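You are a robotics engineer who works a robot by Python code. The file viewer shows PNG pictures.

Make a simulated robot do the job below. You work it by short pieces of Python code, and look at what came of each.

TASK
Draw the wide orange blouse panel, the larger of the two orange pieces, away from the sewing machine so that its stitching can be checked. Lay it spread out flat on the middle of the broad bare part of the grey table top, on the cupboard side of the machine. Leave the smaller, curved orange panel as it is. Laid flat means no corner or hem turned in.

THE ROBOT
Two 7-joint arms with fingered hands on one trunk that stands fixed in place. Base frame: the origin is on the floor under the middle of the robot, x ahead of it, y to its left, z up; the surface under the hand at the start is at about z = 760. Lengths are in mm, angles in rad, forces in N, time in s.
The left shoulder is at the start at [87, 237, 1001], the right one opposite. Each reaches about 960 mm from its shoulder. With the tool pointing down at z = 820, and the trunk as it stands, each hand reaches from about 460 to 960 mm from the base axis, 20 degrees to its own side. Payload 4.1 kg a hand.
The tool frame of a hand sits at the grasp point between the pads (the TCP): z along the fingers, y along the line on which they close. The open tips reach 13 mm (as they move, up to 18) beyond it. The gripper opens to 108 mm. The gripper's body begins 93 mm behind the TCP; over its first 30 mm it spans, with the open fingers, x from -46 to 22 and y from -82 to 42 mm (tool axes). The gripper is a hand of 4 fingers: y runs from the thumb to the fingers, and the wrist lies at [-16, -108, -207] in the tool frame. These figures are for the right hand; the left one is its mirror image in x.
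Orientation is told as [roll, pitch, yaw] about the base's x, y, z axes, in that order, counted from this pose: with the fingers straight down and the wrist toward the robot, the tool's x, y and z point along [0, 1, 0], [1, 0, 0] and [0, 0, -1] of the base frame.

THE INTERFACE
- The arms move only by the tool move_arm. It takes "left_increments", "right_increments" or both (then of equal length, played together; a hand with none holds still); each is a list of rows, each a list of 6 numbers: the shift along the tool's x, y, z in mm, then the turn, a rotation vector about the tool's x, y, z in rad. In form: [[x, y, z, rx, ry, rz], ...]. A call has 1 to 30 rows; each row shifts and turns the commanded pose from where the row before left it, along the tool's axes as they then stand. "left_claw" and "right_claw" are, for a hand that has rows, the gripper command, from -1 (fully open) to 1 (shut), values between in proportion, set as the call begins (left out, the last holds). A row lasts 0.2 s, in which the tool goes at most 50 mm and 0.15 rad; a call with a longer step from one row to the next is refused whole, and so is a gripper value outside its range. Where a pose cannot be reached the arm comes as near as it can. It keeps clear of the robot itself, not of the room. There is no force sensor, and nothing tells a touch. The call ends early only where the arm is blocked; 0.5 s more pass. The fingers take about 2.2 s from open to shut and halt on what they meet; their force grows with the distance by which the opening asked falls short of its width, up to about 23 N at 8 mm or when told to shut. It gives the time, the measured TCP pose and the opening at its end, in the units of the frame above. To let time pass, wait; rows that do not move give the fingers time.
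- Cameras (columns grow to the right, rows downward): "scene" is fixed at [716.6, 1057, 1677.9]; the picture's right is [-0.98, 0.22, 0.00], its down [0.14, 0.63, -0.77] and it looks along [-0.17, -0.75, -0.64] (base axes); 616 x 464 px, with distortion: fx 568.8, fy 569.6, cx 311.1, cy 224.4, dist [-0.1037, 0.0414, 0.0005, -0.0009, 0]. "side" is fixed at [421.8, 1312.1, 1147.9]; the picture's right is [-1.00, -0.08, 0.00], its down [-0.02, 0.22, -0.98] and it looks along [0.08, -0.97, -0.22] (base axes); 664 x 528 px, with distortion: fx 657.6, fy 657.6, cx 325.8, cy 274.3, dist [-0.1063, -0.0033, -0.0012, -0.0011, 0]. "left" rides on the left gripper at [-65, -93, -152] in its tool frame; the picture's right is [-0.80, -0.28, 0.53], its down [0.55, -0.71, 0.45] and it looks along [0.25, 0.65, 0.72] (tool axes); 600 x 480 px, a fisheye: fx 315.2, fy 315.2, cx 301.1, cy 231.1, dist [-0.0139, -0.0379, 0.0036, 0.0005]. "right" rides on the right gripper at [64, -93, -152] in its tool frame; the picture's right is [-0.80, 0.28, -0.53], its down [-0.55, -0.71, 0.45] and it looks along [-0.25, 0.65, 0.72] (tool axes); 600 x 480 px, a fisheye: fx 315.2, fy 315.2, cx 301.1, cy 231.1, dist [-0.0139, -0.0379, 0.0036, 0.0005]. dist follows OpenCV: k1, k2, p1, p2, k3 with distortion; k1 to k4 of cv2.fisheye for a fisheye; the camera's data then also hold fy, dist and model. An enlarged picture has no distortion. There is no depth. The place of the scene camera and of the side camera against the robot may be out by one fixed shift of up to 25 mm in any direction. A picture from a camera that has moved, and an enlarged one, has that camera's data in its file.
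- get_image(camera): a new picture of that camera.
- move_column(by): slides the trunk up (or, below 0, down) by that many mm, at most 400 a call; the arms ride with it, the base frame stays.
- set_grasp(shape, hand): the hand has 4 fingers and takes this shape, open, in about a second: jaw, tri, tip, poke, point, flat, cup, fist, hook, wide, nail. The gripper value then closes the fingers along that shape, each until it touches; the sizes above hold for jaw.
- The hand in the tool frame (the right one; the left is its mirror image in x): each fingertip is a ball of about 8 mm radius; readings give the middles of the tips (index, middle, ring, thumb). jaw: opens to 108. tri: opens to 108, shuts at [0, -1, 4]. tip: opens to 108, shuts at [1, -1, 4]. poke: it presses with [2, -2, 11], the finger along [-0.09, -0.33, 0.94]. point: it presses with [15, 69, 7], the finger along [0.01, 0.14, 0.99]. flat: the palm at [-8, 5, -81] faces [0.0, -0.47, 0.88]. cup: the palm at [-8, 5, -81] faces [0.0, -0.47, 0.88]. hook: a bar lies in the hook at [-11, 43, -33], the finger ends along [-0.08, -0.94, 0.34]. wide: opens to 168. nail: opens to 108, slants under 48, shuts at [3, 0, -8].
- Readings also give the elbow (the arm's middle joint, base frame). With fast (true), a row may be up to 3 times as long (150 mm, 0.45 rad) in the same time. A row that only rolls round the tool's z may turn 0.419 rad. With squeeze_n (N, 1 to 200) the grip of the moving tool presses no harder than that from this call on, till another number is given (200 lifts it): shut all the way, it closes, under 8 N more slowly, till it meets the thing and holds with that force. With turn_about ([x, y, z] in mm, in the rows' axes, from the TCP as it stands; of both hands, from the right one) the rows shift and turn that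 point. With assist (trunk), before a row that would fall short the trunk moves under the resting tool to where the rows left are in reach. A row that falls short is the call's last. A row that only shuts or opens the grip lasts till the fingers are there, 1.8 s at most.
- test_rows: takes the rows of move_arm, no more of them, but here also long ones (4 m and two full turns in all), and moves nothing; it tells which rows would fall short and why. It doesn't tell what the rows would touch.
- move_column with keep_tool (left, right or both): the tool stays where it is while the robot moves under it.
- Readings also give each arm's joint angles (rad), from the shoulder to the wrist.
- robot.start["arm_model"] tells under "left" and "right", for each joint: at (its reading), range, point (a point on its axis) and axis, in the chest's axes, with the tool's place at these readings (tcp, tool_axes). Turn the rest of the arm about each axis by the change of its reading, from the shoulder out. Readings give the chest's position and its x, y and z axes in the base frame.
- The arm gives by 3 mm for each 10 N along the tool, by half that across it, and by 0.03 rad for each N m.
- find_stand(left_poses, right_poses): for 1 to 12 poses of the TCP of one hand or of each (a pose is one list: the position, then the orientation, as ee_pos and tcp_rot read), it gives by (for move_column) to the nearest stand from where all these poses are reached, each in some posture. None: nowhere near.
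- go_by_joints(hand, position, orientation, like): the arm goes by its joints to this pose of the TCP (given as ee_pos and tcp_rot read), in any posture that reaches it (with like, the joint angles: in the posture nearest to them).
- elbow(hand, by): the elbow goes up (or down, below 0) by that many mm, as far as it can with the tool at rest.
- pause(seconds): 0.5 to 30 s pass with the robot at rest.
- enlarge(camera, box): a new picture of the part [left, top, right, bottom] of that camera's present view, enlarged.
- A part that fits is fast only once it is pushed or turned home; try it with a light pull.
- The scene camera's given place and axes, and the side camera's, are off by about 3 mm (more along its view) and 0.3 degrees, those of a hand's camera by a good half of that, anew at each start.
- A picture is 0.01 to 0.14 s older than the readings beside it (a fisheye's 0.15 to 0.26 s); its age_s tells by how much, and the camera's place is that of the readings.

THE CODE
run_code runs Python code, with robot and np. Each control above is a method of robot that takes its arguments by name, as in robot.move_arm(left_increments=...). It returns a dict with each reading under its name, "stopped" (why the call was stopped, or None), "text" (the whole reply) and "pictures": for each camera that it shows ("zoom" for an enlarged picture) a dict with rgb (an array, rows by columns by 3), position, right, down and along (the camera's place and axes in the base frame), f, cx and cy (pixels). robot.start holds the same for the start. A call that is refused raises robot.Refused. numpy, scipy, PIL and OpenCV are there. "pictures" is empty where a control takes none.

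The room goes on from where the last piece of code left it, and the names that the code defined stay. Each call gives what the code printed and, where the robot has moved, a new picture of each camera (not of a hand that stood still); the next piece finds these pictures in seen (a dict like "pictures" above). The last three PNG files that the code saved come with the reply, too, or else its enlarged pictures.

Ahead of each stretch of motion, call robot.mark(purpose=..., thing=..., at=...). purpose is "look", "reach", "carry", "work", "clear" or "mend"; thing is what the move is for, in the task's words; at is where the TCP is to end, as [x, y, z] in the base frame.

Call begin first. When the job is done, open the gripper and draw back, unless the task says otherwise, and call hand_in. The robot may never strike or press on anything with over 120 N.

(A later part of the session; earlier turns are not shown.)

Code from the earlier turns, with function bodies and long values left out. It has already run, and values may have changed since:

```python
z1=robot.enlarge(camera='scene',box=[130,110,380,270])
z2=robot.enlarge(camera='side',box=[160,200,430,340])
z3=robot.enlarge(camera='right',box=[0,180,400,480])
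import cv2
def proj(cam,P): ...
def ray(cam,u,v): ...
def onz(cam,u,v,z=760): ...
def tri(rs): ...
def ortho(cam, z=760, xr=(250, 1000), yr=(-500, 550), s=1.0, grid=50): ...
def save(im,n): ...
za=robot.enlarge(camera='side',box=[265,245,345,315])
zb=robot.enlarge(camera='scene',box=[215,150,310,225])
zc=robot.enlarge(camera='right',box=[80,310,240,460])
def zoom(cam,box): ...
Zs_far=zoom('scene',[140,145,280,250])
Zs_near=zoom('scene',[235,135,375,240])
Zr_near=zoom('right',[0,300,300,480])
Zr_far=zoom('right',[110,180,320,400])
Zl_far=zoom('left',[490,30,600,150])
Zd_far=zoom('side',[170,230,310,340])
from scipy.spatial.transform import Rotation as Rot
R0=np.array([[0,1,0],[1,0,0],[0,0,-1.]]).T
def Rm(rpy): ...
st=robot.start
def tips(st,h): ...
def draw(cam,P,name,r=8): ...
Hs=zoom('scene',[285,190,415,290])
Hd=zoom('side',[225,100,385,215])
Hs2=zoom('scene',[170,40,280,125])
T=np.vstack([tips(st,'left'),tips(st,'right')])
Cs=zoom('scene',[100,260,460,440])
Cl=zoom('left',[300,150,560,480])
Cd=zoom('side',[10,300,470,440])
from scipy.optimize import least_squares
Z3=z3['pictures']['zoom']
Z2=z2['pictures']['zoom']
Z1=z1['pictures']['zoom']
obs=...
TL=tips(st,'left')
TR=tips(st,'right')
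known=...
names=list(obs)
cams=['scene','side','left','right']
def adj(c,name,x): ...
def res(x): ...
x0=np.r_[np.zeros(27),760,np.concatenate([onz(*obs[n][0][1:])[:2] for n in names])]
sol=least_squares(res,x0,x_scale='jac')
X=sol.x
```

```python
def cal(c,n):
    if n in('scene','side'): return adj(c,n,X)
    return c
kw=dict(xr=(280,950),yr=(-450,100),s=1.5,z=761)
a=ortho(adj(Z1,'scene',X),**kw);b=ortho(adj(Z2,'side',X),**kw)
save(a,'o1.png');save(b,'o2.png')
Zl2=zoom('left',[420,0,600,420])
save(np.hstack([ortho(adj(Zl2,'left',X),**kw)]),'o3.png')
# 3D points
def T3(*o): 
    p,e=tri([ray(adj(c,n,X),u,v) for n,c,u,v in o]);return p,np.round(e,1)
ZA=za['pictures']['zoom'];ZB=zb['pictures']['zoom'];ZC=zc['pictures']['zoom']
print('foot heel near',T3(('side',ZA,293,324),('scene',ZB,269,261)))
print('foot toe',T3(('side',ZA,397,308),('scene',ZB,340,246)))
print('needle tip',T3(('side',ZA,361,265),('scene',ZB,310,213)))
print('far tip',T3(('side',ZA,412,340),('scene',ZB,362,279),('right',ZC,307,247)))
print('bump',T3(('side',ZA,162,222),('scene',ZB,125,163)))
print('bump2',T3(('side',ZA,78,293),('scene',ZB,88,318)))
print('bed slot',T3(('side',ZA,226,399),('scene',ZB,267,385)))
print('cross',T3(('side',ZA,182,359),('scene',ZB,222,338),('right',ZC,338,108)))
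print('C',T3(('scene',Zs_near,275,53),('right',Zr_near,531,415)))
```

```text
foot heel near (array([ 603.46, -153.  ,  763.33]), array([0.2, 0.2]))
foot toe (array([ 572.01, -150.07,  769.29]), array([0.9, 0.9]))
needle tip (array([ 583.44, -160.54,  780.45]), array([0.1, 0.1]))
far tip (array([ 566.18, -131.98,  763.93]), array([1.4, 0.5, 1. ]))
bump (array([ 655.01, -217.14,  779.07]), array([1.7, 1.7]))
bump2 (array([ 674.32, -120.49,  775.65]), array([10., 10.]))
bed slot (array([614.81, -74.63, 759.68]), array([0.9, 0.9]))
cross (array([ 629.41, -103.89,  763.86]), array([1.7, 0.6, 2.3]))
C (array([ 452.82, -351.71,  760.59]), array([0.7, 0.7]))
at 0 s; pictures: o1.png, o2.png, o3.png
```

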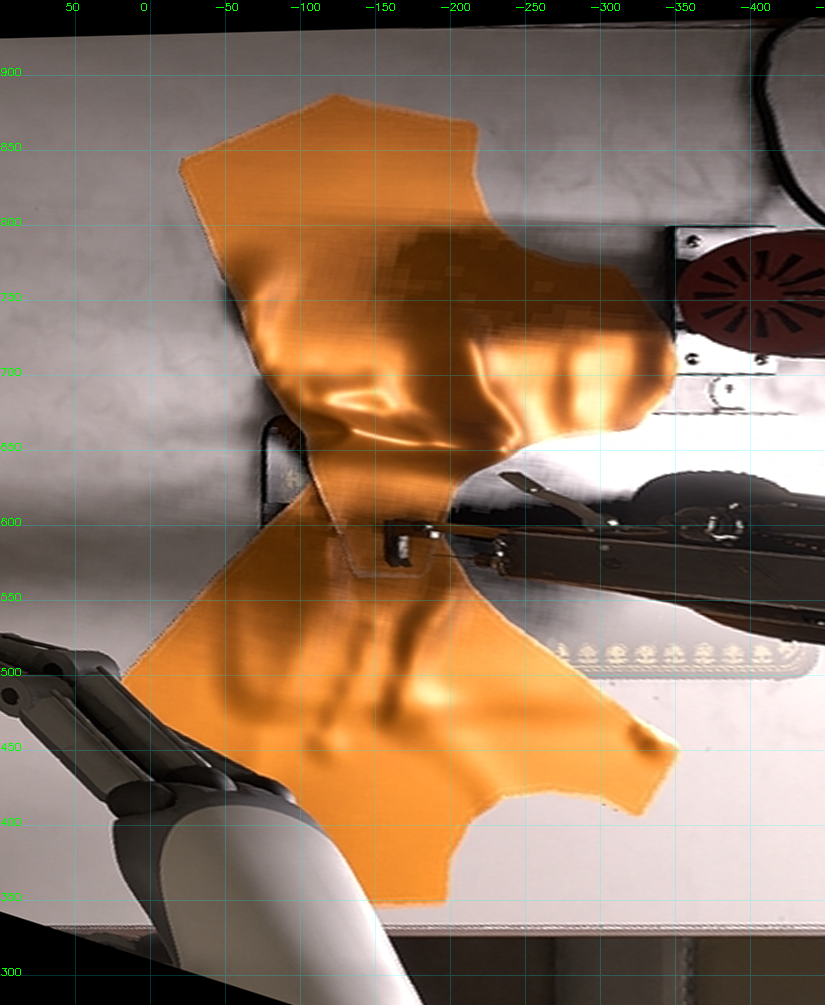

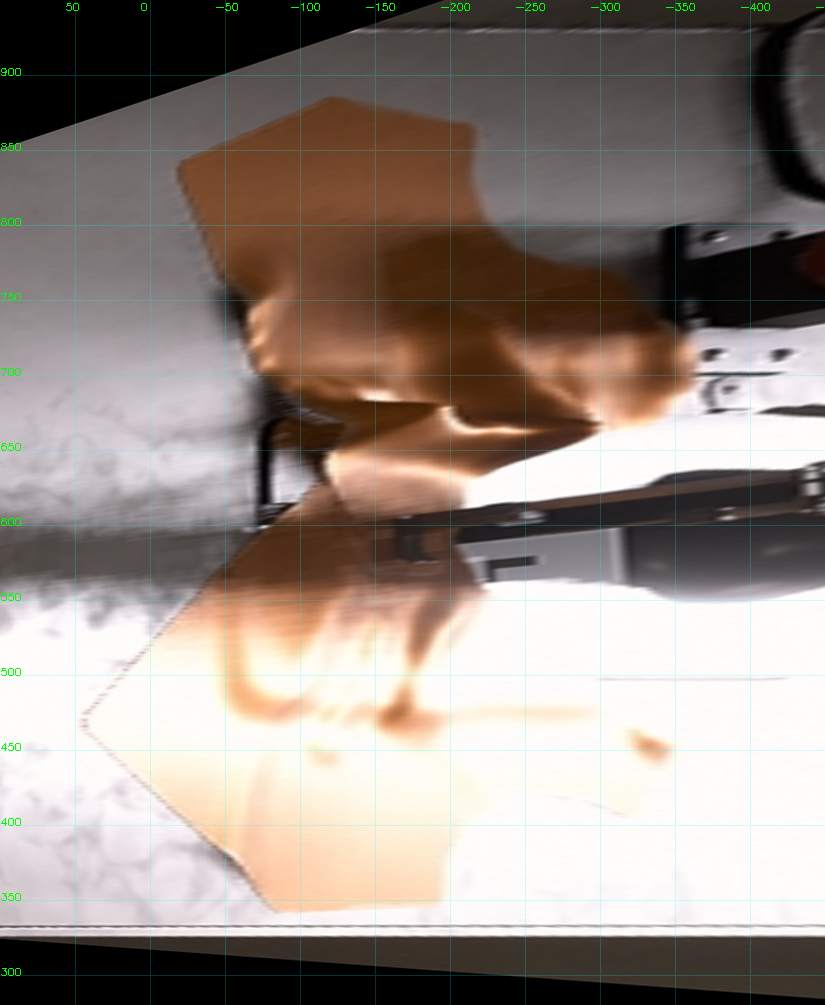

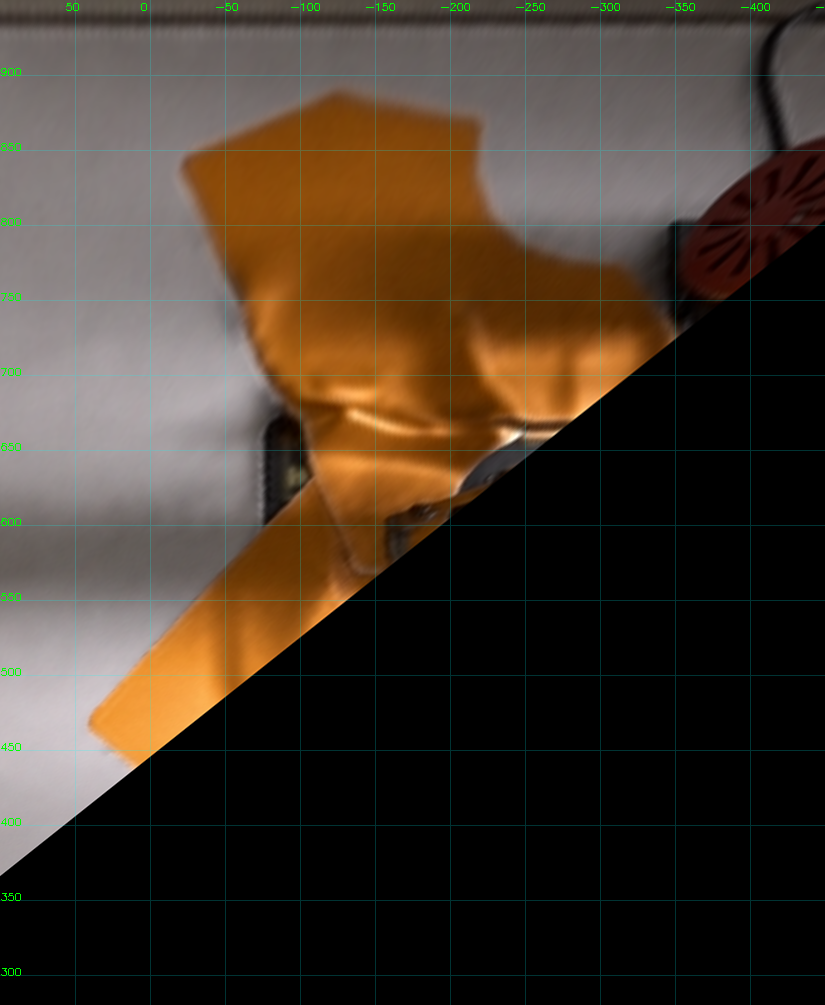

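```python
def area(P):
    P=np.array(P,float);x,y=P.T;c=x*np.roll(y,-1)-np.roll(x,-1)*y;A=c.sum()/2
    return abs(A),np.array([((x+np.roll(x,-1))*c).sum(),((y+np.roll(y,-1))*c).sum()])/(6*A)
far=[(842,-21),(887,-124),(867,-219),(830,-216),(800,-226),(780,-250),(773,-280),(770,-313),(725,-343),(700,-343),(667,-320),(660,-260),(652,-220),(625,-200),(590,-188),(566,-178),(566,-132),(629,-104),(700,-72),(770,-48)]
near=[(467,44),(629,-104),(625,-180),(590,-190),(556,-212),(453,-352),(405,-327),(418,-295),(422,-260),(418,-233),(402,-211),(375,-200),(347,-197),(342,-82),(378,-55)]
near2=near[:2]+[(680,-152)]+near[2:]
print(area(far),area(near),area(near2))
Q1=zoom('side',[280,275,330,310]);Q2=zoom('scene',[228,172,288,218]);Q3=zoom('left',[560,90,600,140])
```

```text
(np.float64(57060.0), array([ 738.81, -170.26])) (np.float64(62592.5), array([ 477.05, -141.18])) (np.float64(64626.5), array([ 482.33, -141.31]))
at 0 s; pictures: 022_zoom.png, 023_zoom.png, 024_zoom.png
```

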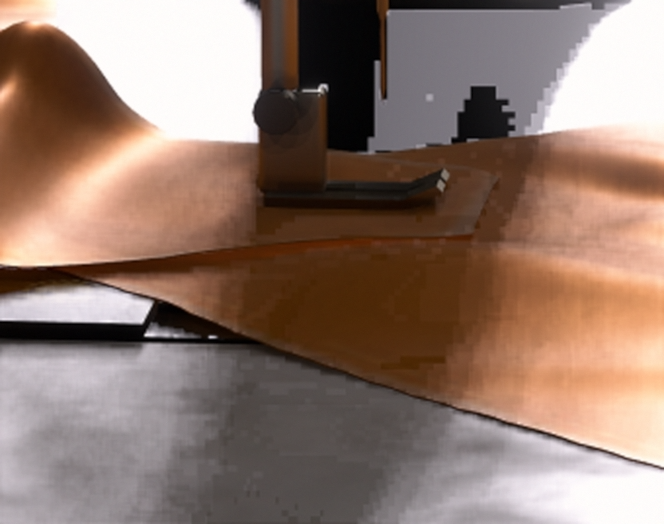

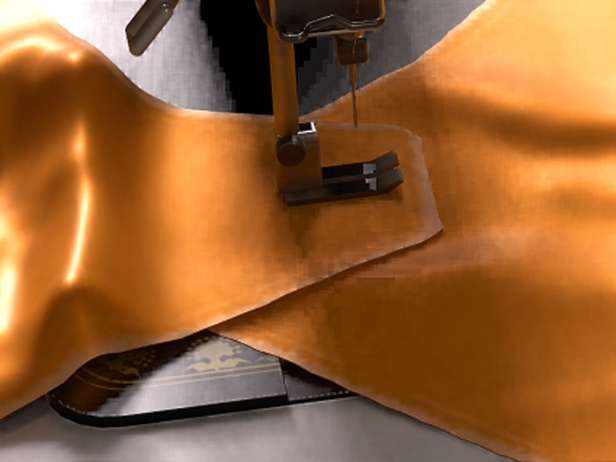

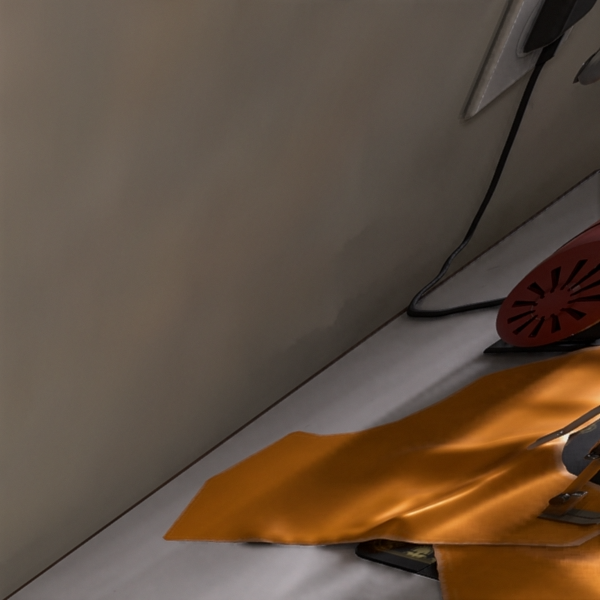

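```python
def rows_from(p0,Rr0,poses):
    rows=[];p=np.array(p0,float);R=Rr0
    for q,Rq in poses:
        rows.append([float(v) for v in np.r_[R.T@(np.array(q)-p),Rot.from_matrix(R.T@Rq).as_rotvec()]]);p=np.array(q,float);R=Rq
    return rows
def slerp(Ra,Rb,t): return Ra@Rot.from_rotvec(t*Rot.from_matrix(Ra.T@Rb).as_rotvec()).as_matrix()
def ease(n,ramp=3):
    w=np.minimum(1,np.minimum(np.arange(1,n+1),np.arange(n,0,-1))/(ramp+0.5));return np.cumsum(w)/w.sum()
def bez(P,n,ramp=3):
    from math import comb
    P=np.array(P,float);k=len(P)-1;t=np.linspace(0,1,400)[:,None]
    C=sum(comb(k,i)*t**i*(1-t)**(k-i)*P[i] for i in range(k+1))
    s=np.r_[0,np.cumsum(np.linalg.norm(np.diff(C,axis=0),axis=1))];e=ease(n,ramp)
    return np.stack([np.interp(e*s[-1],s,C[:,i]) for i in range(3)],1),e
cmd={'left':(np.array(st['left_ee_pos']),Rm(st['left_tcp_rot'])),'right':(np.array(st['right_ee_pos']),Rm(st['right_tcp_rot']))}
yaw0=np.radians(-20)
Q0=np.array([483,-29,773.])
Pp,e=bez([cmd['left'][0],[490,30,930],[483,-29,880],[483,-29,795]],17)
app=[(p,slerp(cmd['left'][1],Rm([0,0,yaw0]),min(1,t*1.15))) for p,t in zip(Pp,e)]
test=app+[(Q0,Rm([0,0,yaw0])),([488,65,772],Rm([0,0,yaw0])),([580,190,772],Rm([0,0,yaw0-.2])),([677,301,772],Rm([0,0,yaw0-.38])),([660,330,900],Rm([0,0,yaw0-.38]))]
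rw=rows_from(*cmd['left'],test)
print(np.array(rw))
print(robot.test_rows(left_increments=rw)['text'])
print('knob',T3(('right',ZC,372,87),('scene',ZB,213,17)))
```

```text
[[ -10.71   -0.81    3.89   -0.      0.      0.01]
 [ -21.42   -1.46    7.81   -0.      0.      0.02]
 [ -32.13   -1.69   11.81   -0.      0.      0.02]
 [ -37.46   -1.09   13.96   -0.      0.      0.03]
 [ -37.38   -0.07   14.2    -0.      0.      0.03]
 [ -37.26    0.95   14.49   -0.      0.      0.03]
 [ -37.07    1.95   14.86   -0.      0.      0.03]
 [ -36.81    2.94   15.35   -0.      0.      0.03]
 [ -36.44    3.9    15.99   -0.      0.      0.03]
 [ -35.93    4.82   16.88   -0.      0.      0.03]
 [ -35.17    5.67   18.16   -0.      0.      0.03]
 [ -33.95    6.38   20.13   -0.      0.      0.03]
 [ -31.71    6.79   23.34   -0.      0.      0.03]
 [ -26.8     6.41   28.83   -0.      0.      0.02]
 [ -14.54    3.73   30.62    0.      0.      0.  ]
 [  -3.76    0.93   22.48    0.      0.      0.  ]
 [  -0.39    0.09   11.42    0.      0.      0.  ]
 [   0.      0.     22.     -0.      0.      0.  ]
 [  90.04  -27.45    1.      0.      0.      0.  ]
 [ 148.93   43.7     0.      0.      0.      0.2 ]
 [ 145.31   24.81    0.      0.      0.      0.18]
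 [  10.3   -32.   -128.      0.      0.      0.  ]]
every row is in reach
left fingertips at the last pose, as now bent (base frame): [[697.0, 281.0, 897.0], [710.0, 295.0, 897.0], [722.0, 308.0, 901.0], [617.0, 375.0, 899.0]]
knob (array([ 621.29, -114.62,  913.29]), array([0.6, 0.6]))
at 0 s; pictures: scene, side
```

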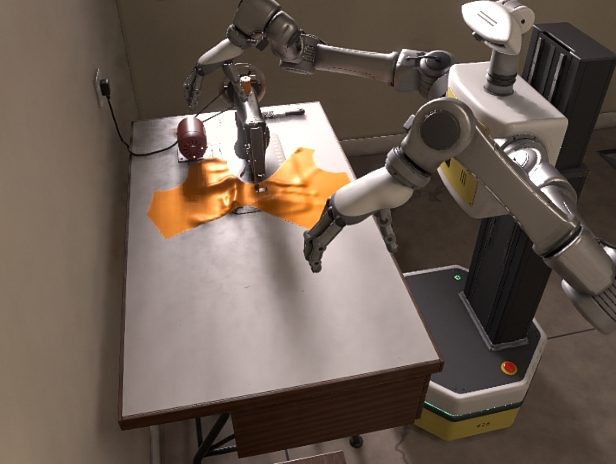

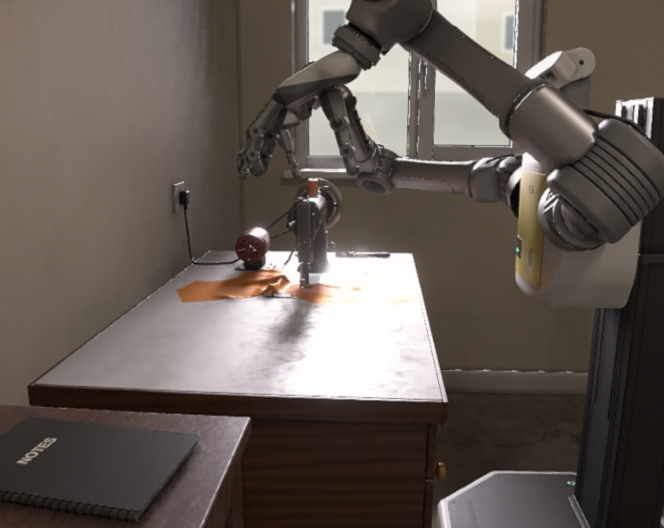

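```python
last={}
def go(h,poses,claw=None,**k):
    rw=rows_from(*cmd[h],poses)
    a={h+'_increments':rw}
    if claw is not None:a[h+'_claw']=claw
    r=robot.move_arm(**a,**k)
    cmd[h]=(np.array(poses[-1][0],float),poses[-1][1]);last['r']=r
    print('t',r['t'],'stopped',r['stopped'],'cmd',cmd[h][0],'meas',r[h+'_ee_pos'],r[h+'_tcp_rot'],'gap',r[h+'_finger_gap'])
    print(' tips tool',r[h+'_fingertips'],'\n tips base',tips(r,h).round(1).tolist())
    return r
robot.mark(purpose='reach',thing='wide orange blouse panel',at=[483,-29,795])
r=go('left',app,claw=-0.48)
print(r['text'])
```

```text
t 4.6 stopped None cmd [483. -29. 795.] meas [480.1, -30.4, 797.0] [0.003, 0.001, -0.351] gap 78.4
 tips tool [[-8.3, 47.8, 4.0], [10.2, 46.9, 3.8], [27.0, 48.0, 0.1], [4.6, -47.8, 2.7]] 
 tips base [[522.1, -54.6, 792.9], [527.6, -36.9, 793.2], [534.5, -21.6, 796.9], [436.8, -9.6, 794.4]]
t: 4.6
left_ee_pos: [480.1, -30.4, 797.0]
left_tcp_rot: [0.003, 0.001, -0.351]
left_finger_gap: 78.4
left_shape: jaw
left_fingertips: [[-8.3, 47.8, 4.0], [10.2, 46.9, 3.8], [27.0, 48.0, 0.1], [4.6, -47.8, 2.7]]
left_joint angles: [1.269, 0.611, -1.232, 2.429, 0.764, -1.728, 1.592]
left_elbow: [450.7, 349.7, 936.8]
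right_ee_pos: [672.3, -182.4, 1019.9]
right_tcp_rot: [-0.003, 0.001, 0.0]
right_finger_gap: 107.7
right_shape: jaw
right_fingertips: [[8.9, 60.8, 4.5], [-10.2, 61.7, 4.1], [-28.3, 62.3, 0.1], [-7.5, -61.3, 2.1]]
right_joint angles: [1.346, 0.862, -0.614, 1.899, 1.089, -1.883, 1.051]
right_elbow: [421.8, -427.9, 1016.4]
left joints allow a turn about the tool's z of: [4.538, -1.222]
trunk travel left (down, up): [-500.0, 440.0]
chest position: [5.0, 0.0, 992.4]
chest axes: [[1.0, 0.0, -0.0044], [0.0, 1.0, 0.0005], [0.0044, -0.0005, 1.0]]
at 5 s; pictures: scene, left, side
```

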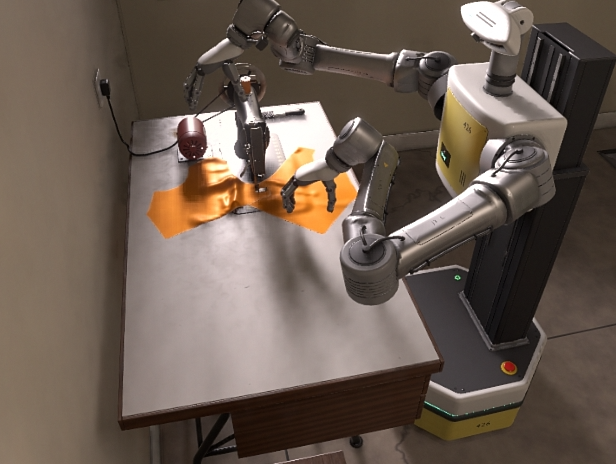

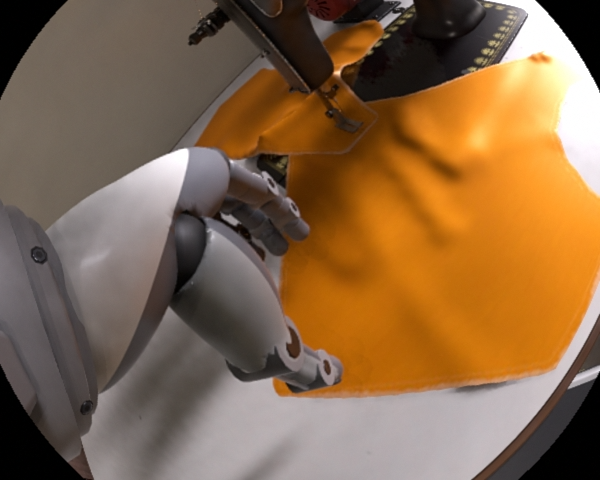

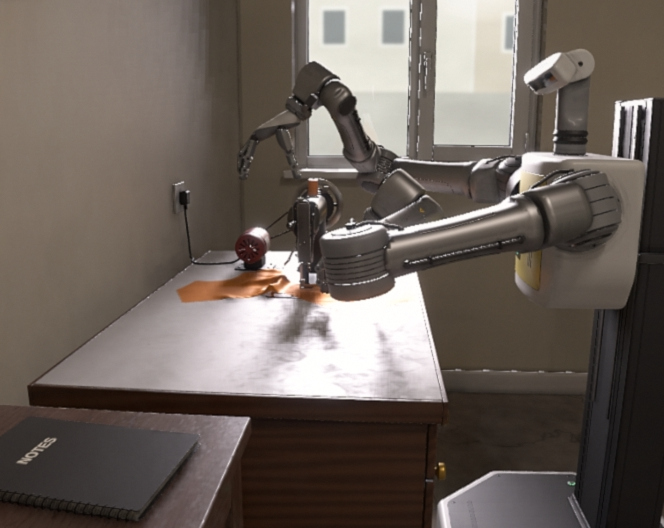

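```python
L1=seen['left']
F1=zoom('left',[300,65,390,160])
im=ortho(L1,xr=(300,750),yr=(-400,100),s=2,z=761)
for p in tips(r,'left'):
    cv2.circle(im,(int((100-p[1])*2),int((750-p[0])*2)),16,(0,0,255),2)
save(im,'o1.png');save(F1['rgb'],'f1.png')
save(zoom('side',[275,255,395,320])['rgb'],'f2.png')
```

```text
at 5 s; pictures: o1.png, f1.png, f2.png
```

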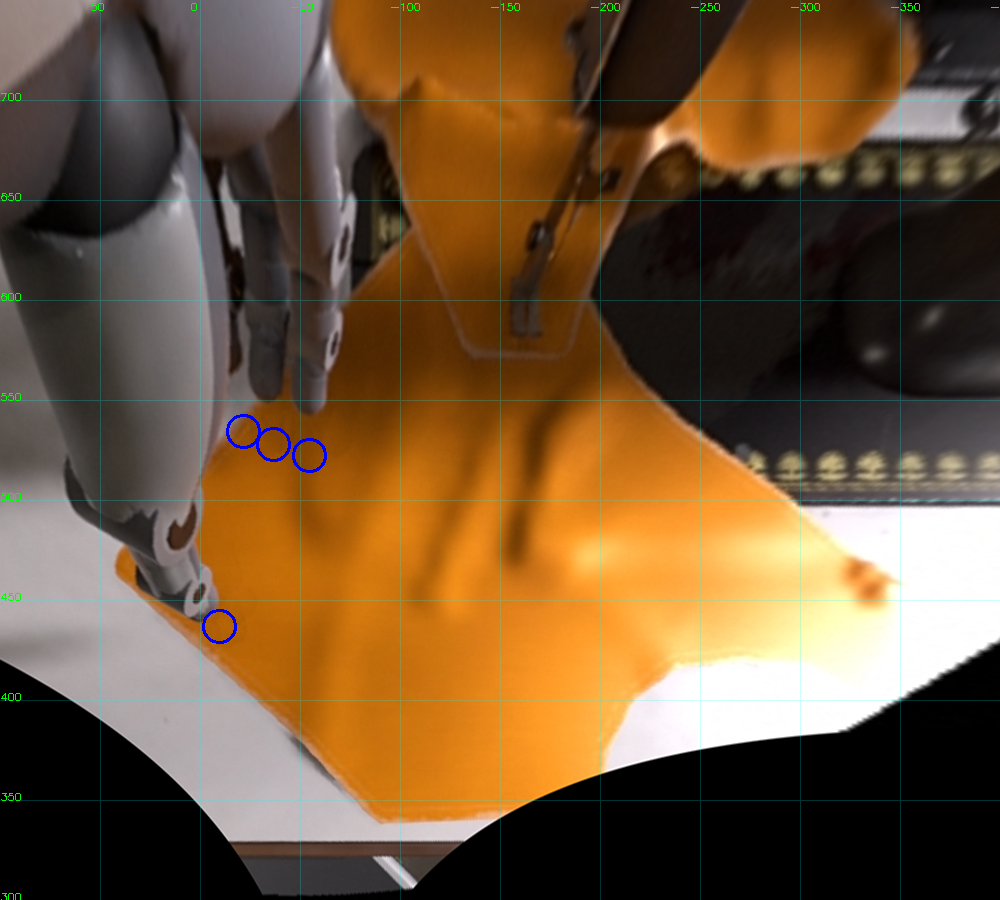

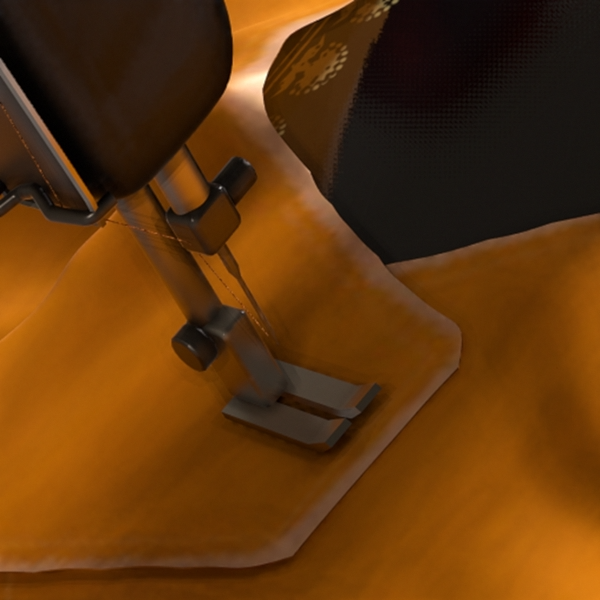

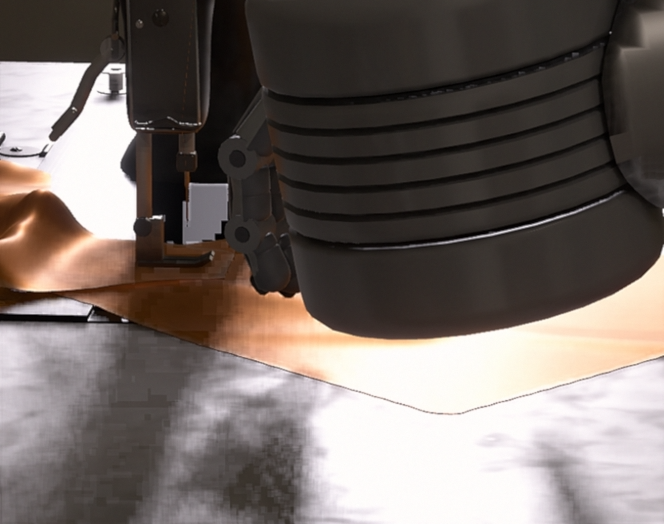

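```python
print('cupboard corner',T3(('side',Cd,352,326),('scene',Cs,414,427)))
def T3b(*o):
    p,e=tri([ray(c,u,v) for c,u,v in o]);return p,np.round(e,1)
q1=adj(Q1,'side',X);q2=adj(Q2,'scene',X)
print('heel',T3b((q1,264,205),(q2,287,205),(F1,222,414)))
print('sole front',T3b((q1,425,203),(q2,378,197),(F1,322,451)))
print('tip corner',T3b((q1,473,235),(q2,442,230),(F1,293,557)))
print('tip corner2',T3b((q1,497,177),(q2,420,140),(F1,461,365)))
print('cross',T3b((q1,55,269),(q2,208,329)))
print('bed top',T3b((q1,142,325),(q2,285,394)),'bed bottom',T3b((q1,142,338),(q2,286,406)))
```

```text
cupboard corner (array([570.72, 611.36, 800.26]), array([1.4, 1.4]))
heel (array([ 603.88, -152.52,  764.23]), array([0.8, 0.6, 1.3]))
sole front (array([ 577.75, -153.37,  763.52]), array([2.5, 2.5, 0.7]))
tip corner (array([ 565.66, -133.79,  763.84]), array([0.5, 0.6, 0.6]))
tip corner2 (array([ 565.11, -175.87,  763.39]), array([0.3, 1.3, 1. ]))
cross (array([ 631.82, -101.87,  765.08]), array([0.8, 0.8]))
bed top (array([614.88, -76.31, 761.98]), array([0.4, 0.4])) bed bottom (array([614.84, -73.77, 760.31]), array([0.7, 0.7]))
at 5 s; pictures: none, as the robot has not moved
```

```python
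Rp=Rm([0,-0.014,yaw0])
robot.mark(purpose='reach',thing='wide orange blouse panel',at=[484,-31,771])
p0=cmd['left'][0]
r=go('left',[([485,-29.5,786],slerp(cmd['left'][1],Rp,.5)),([486,-30,777],Rp),([486,-30,772],Rp),([486,-30,769.5],Rp)])
print(r['left_elbow'],r['chest position'])
```

```text
t 5.7 stopped None cmd [486.  -30.  769.5] meas [483.9, -31.5, 771.6] [0.003, -0.014, -0.351] gap 78.3
 tips tool [[-8.3, 47.8, 4.0], [10.2, 46.9, 3.8], [27.0, 48.0, 0.1], [4.6, -47.8, 2.7]] 
 tips base [[526.0, -55.7, 768.2], [531.5, -38.1, 768.5], [538.3, -22.6, 772.3], [440.6, -10.8, 768.2]]
[446.9, 352.9, 919.2] [4.8, 0.6, 996.7]
at 6 s; pictures: scene, left, side
```

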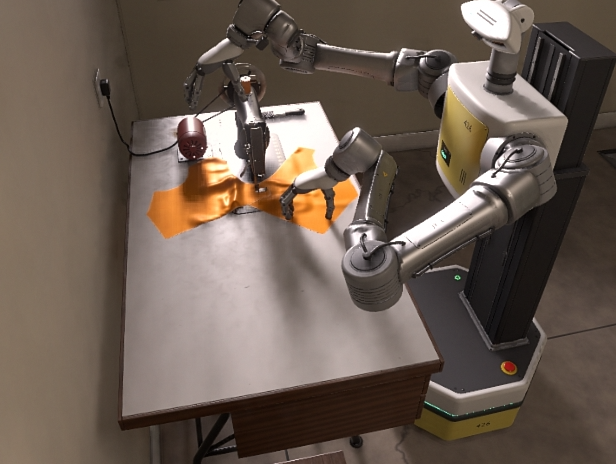

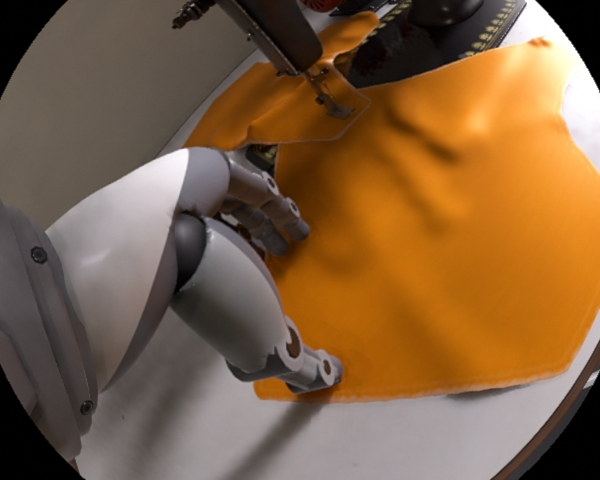

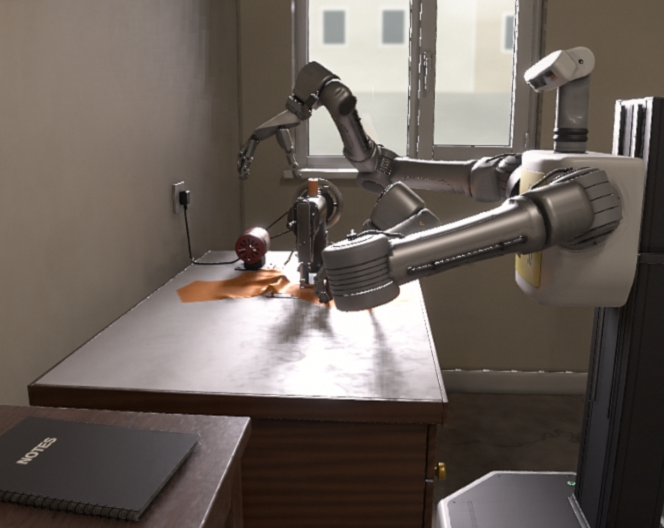

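```python
robot.mark(purpose='reach',thing='wide orange blouse panel',at=[484,-31,770])
r=go('left',[([486,-30,767],Rp)])
print(r['left_elbow'],r['chest position'])
zz=zoom('left',[220,180,360,420])
```

```text
t 6.2 stopped None cmd [486. -30. 767.] meas [484.3, -30.9, 770.7] [0.001, -0.014, -0.351] gap 78.2
 tips tool [[-8.3, 47.8, 4.0], [10.2, 46.9, 3.8], [27.0, 48.0, 0.1], [3.9, -48.4, 1.9]] 
 tips base [[526.4, -55.1, 767.4], [531.9, -37.5, 767.6], [538.7, -22.0, 771.3], [440.2, -10.6, 768.1]]
[446.9, 352.9, 919.2] [4.4, 0.6, 996.8]
at 6 s; pictures: scene, side, 034_zoom.png
```

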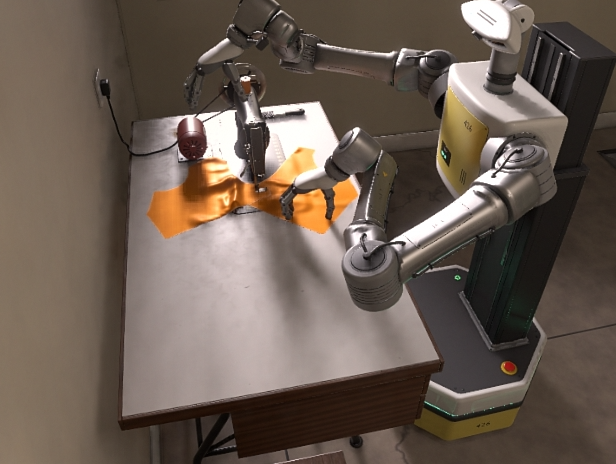

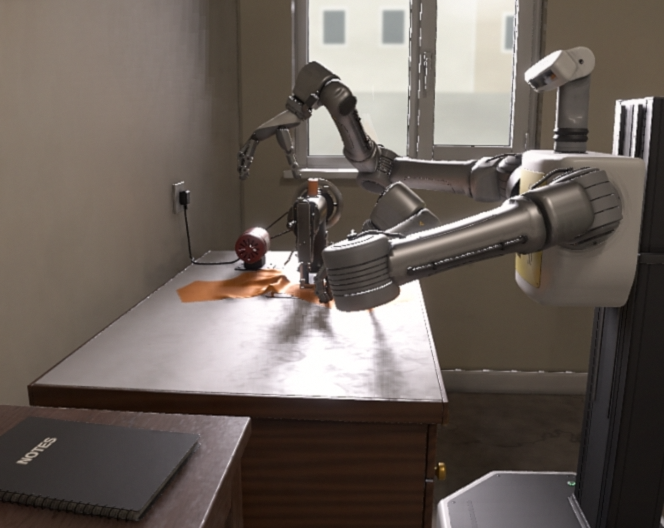

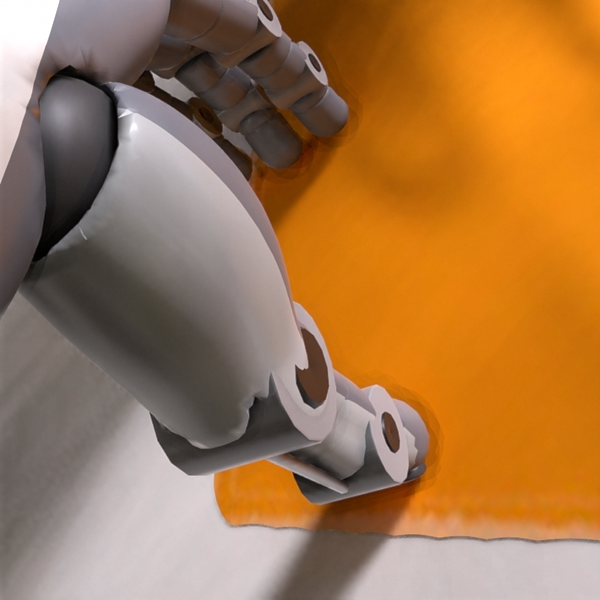

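```python
robot.mark(purpose='work',thing='wide orange blouse panel',at=[484,0,770])
r=go('left',[([486,-30+d,766.7],Rp) for d in (4,11,19,26,30)])
print(r['left_elbow'],r['chest position'])
Zs=zoom('scene',[130,110,380,270])
kw=dict(xr=(280,950),yr=(-450,150),s=1.3,z=761)
save(np.hstack([ortho(adj(Z1,'scene',X),**kw),ortho(adj(Zs,'scene',X),**kw)]),'o1.png')
save(robot.get_image(camera='left')['pictures']['left']['rgb'],'l.png')
```

```text
t 7.6 stopped None cmd [486.    0.  766.7] meas [483.6, -2.2, 773.9] [0.002, -0.011, -0.354] gap 76.0
 tips tool [[-9.7, 40.4, 4.7], [9.3, 50.3, 3.9], [26.5, 42.8, 0.1], [4.6, -42.8, 3.3]] 
 tips base [[518.2, -25.3, 769.6], [534.0, -10.9, 770.6], [532.9, 7.8, 774.3], [445.1, 16.9, 770.1]]
[435.4, 382.0, 919.5] [3.9, -1.4, 993.4]
at 8 s; pictures: scene, left, side, o1.png, l.png
```

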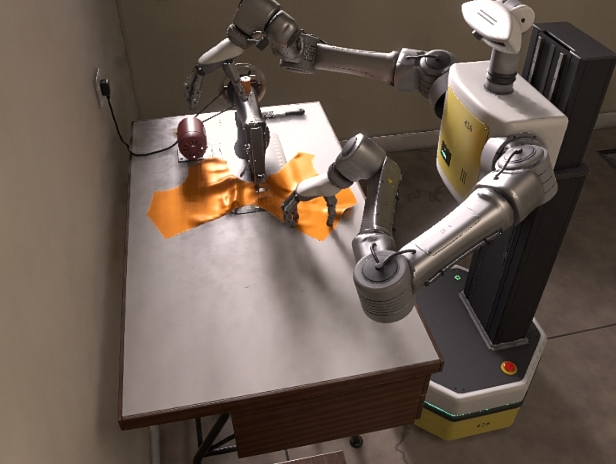

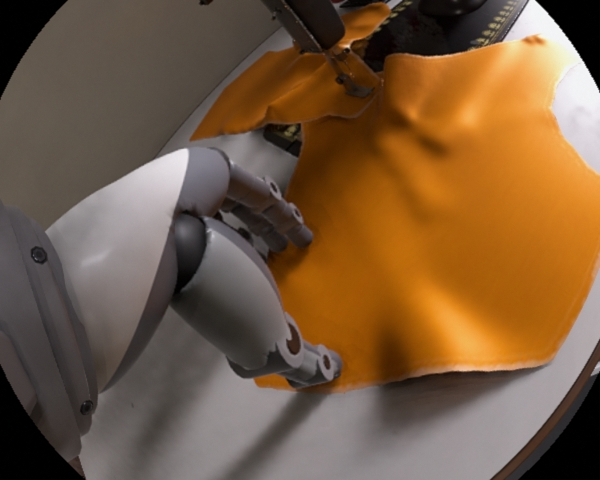

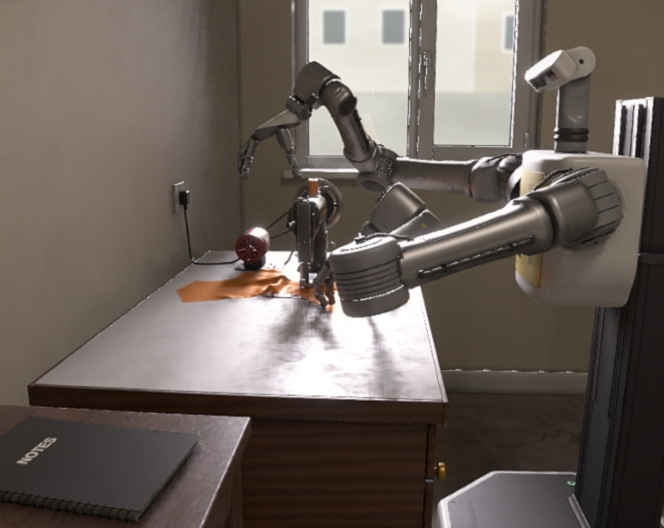

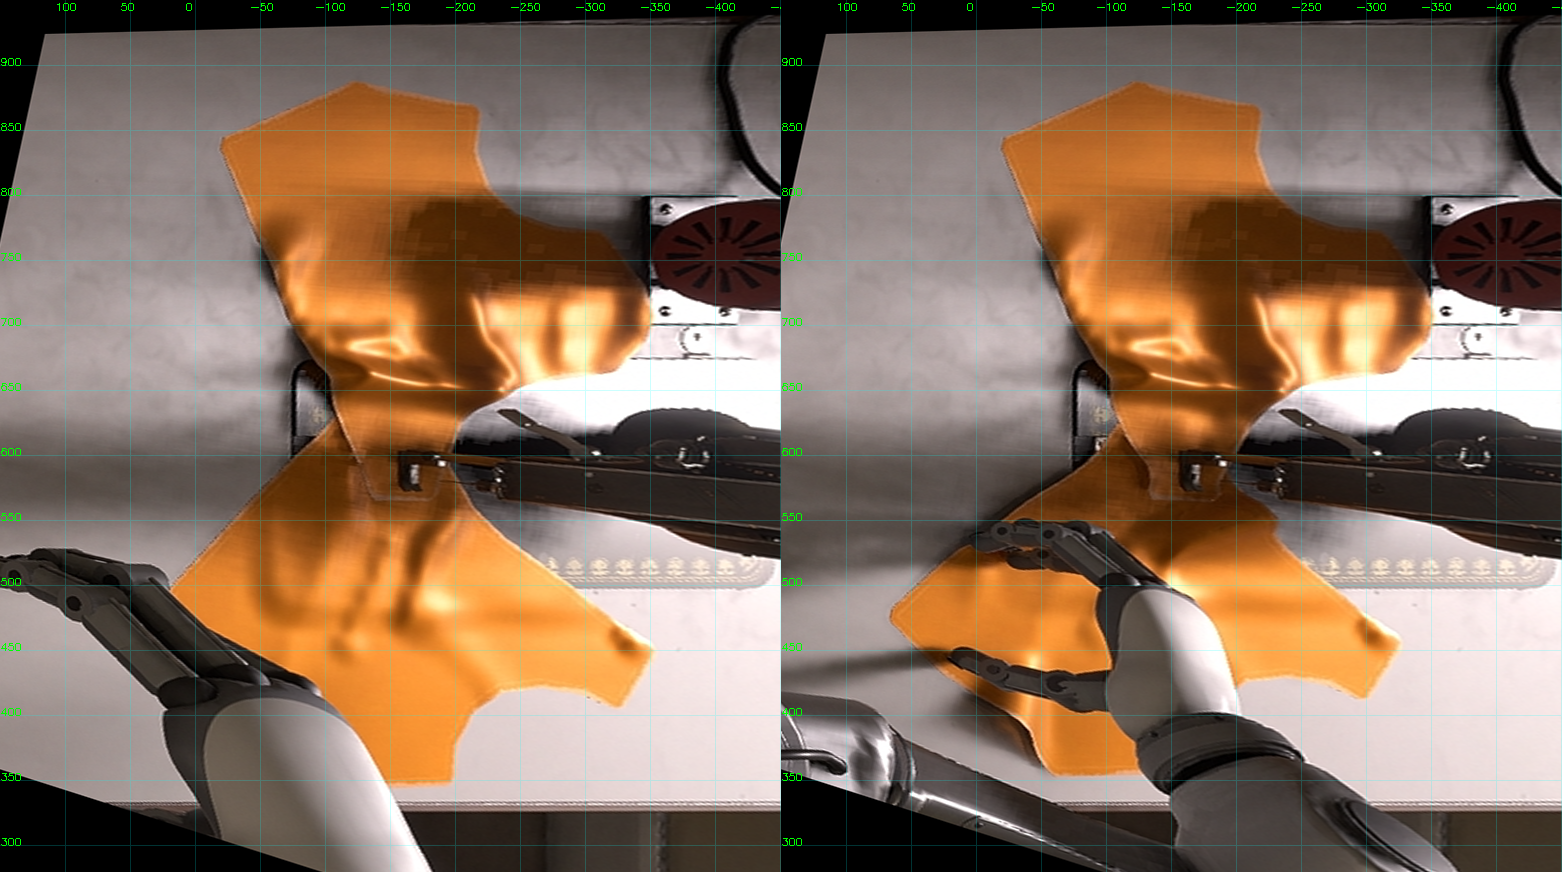

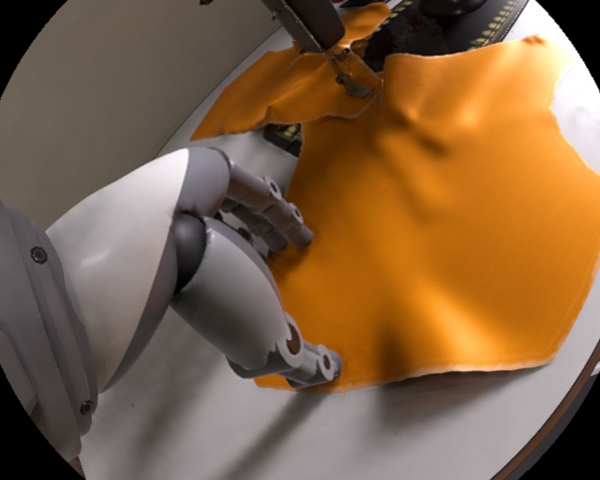

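```python
G1=zoom('left',[305,35,415,140]);G2=zoom('scene',[228,172,288,218]);G3=zoom('side',[275,265,335,310])
```

```text
at 8 s; pictures: 040_zoom.png, 041_zoom.png, 042_zoom.png
```

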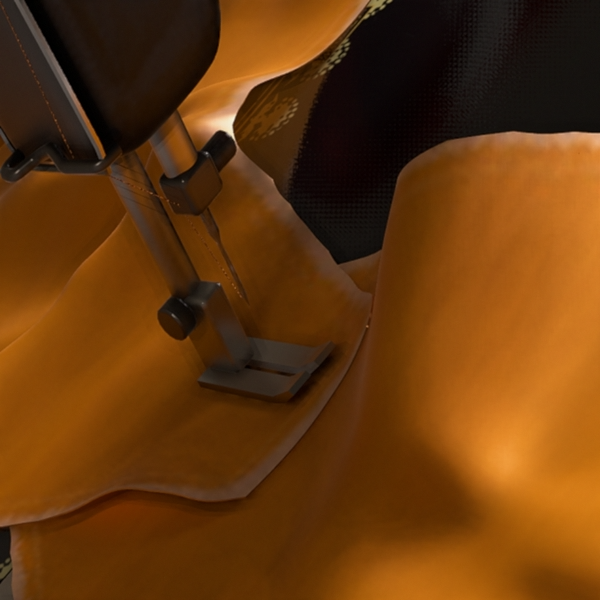

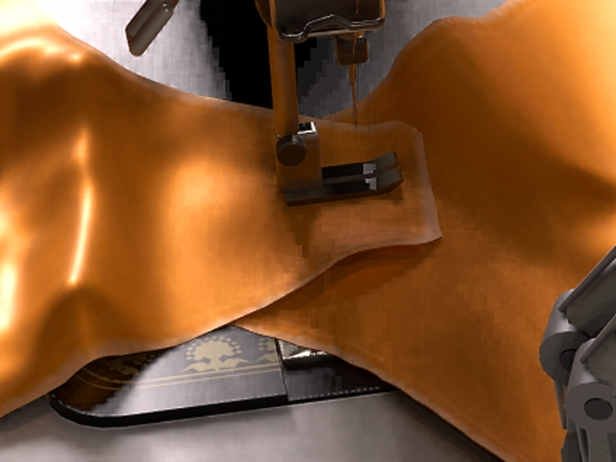

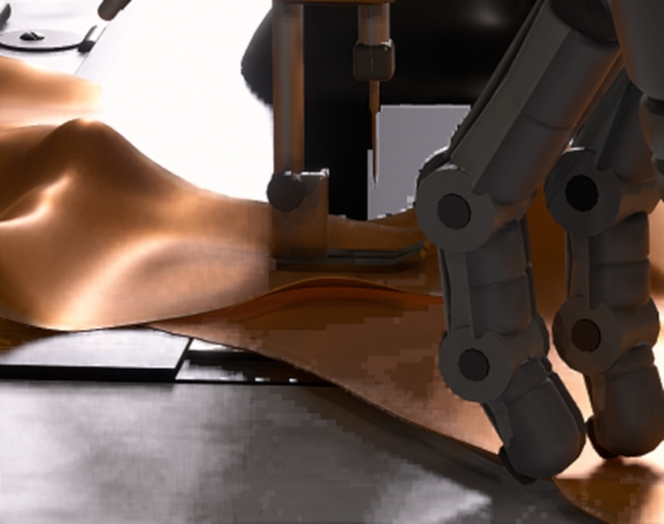

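```python
robot.mark(purpose='work',thing='wide orange blouse panel',at=[482,20,772])
r=go('left',[([486-d*.1,d,766.7],Rp) for d in (4,10,16,20)])
print(r['left_elbow'],r['chest position'])
Zs2=zoom('scene',[130,110,380,270])
save(np.hstack([ortho(adj(Zs,'scene',X),**kw),ortho(adj(Zs2,'scene',X),**kw)]),'o1.png')
G2b=zoom('scene',[228,172,288,218]);save(G2b['rgb'],'g.png')
```

```text
t 9.0 stopped None cmd [484.   20.  766.7] meas [481.3, 16.8, 772.0] [-0.004, -0.008, -0.351] gap 62.7
 tips tool [[-9.0, 36.8, 4.5], [9.8, 43.1, 4.3], [26.5, 33.9, -0.1], [4.1, -37.9, 2.4]] 
 tips base [[512.8, -4.3, 767.8], [525.2, 11.2, 768.0], [522.2, 30.0, 772.3], [447.1, 33.7, 769.3]]
[425.0, 402.9, 927.0] [2.6, -1.8, 991.4]
at 9 s; pictures: scene, left, side, o1.png, g.png
```

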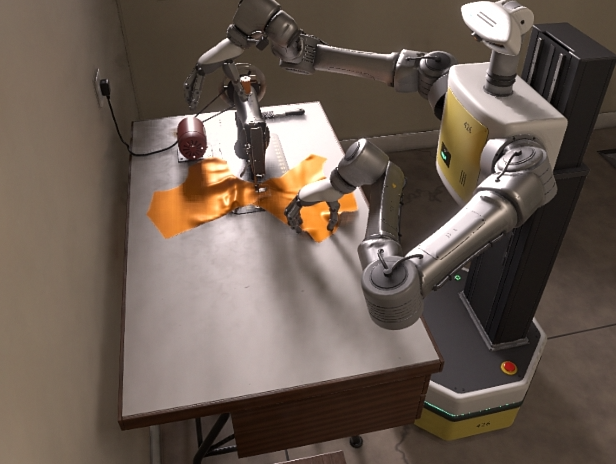

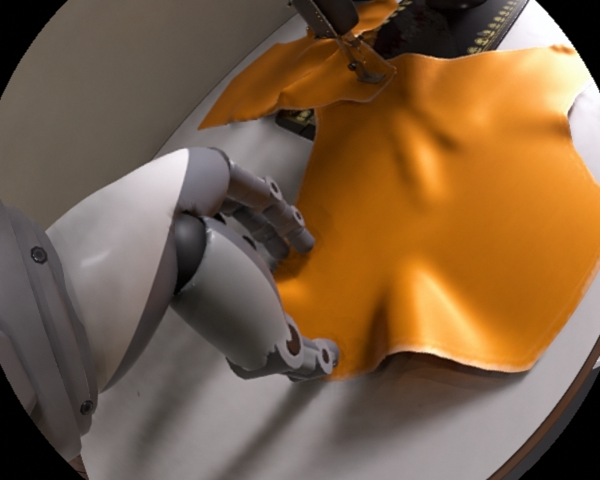

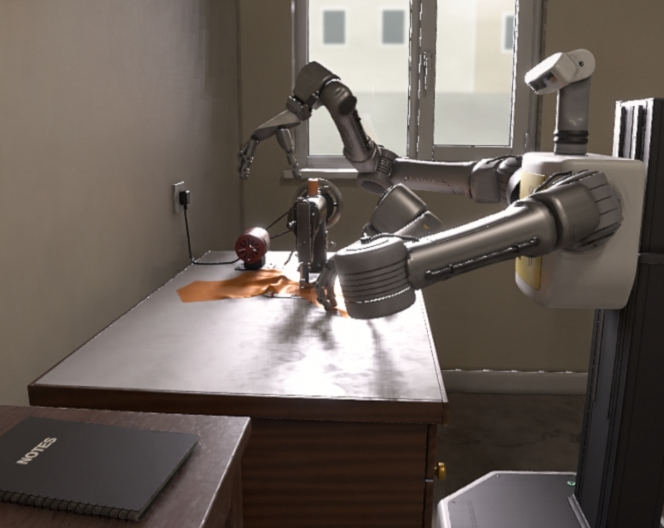

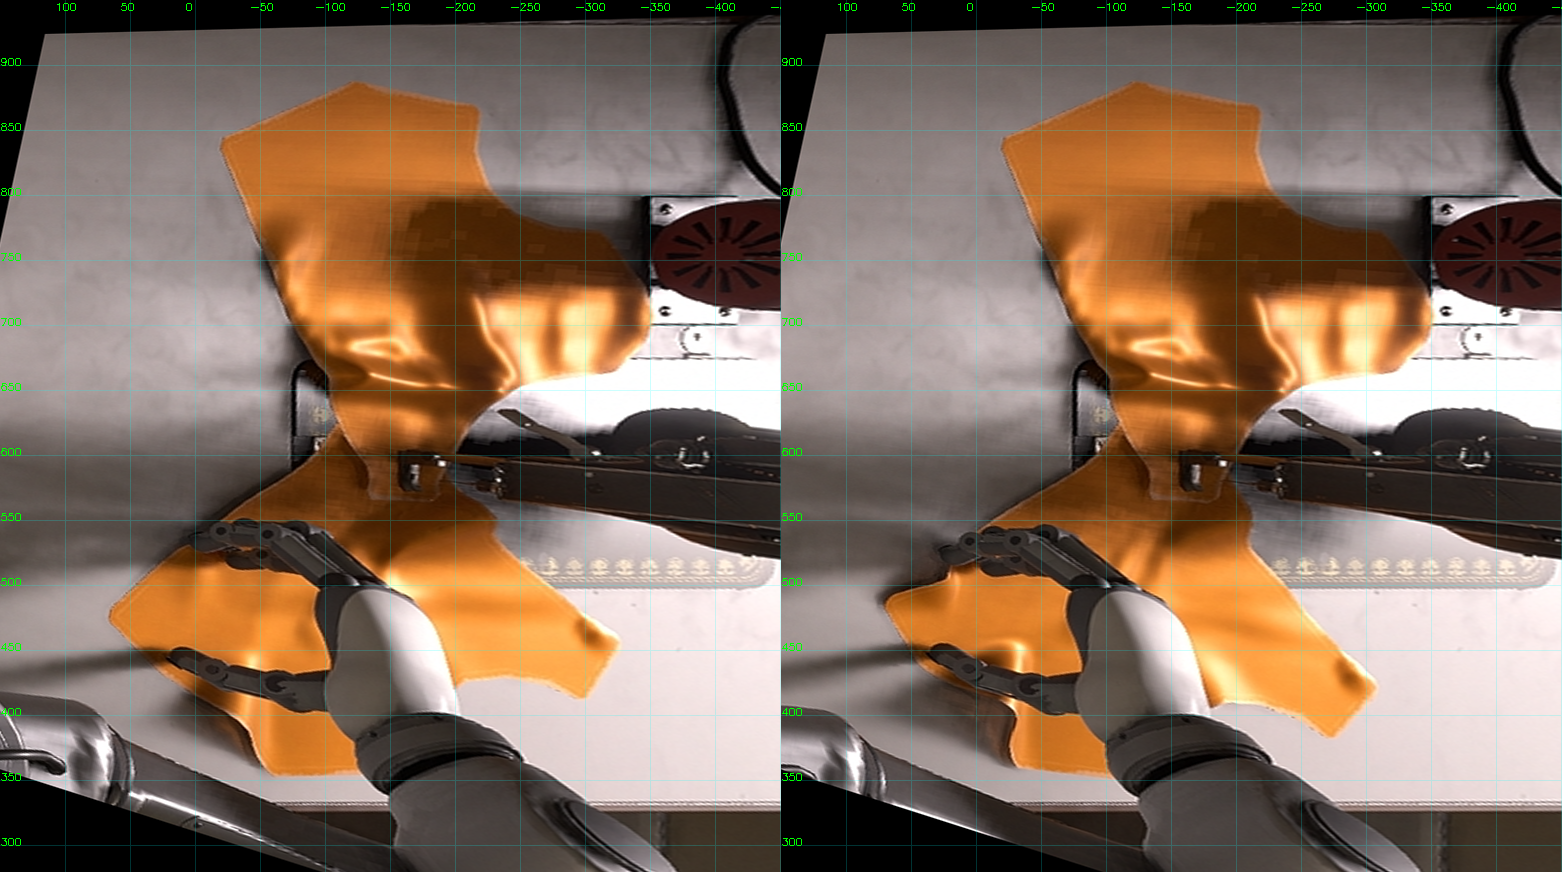

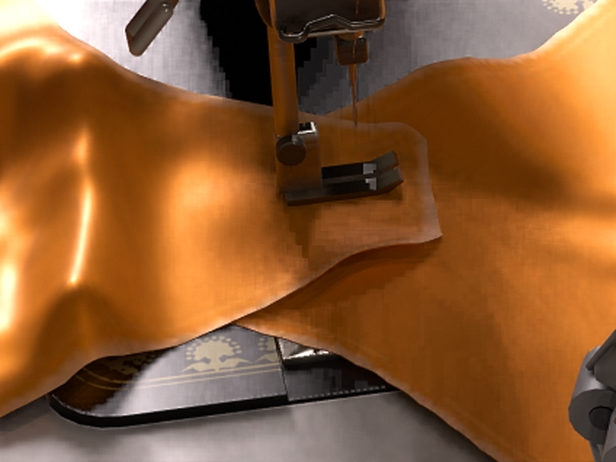

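```python
H1=zoom('left',[230,190,400,400]);H2=zoom('scene',[270,185,360,252]);H3=zoom('side',[270,190,345,310])
```

```text
at 9 s; pictures: 047_zoom.png, 048_zoom.png, 049_zoom.png
```

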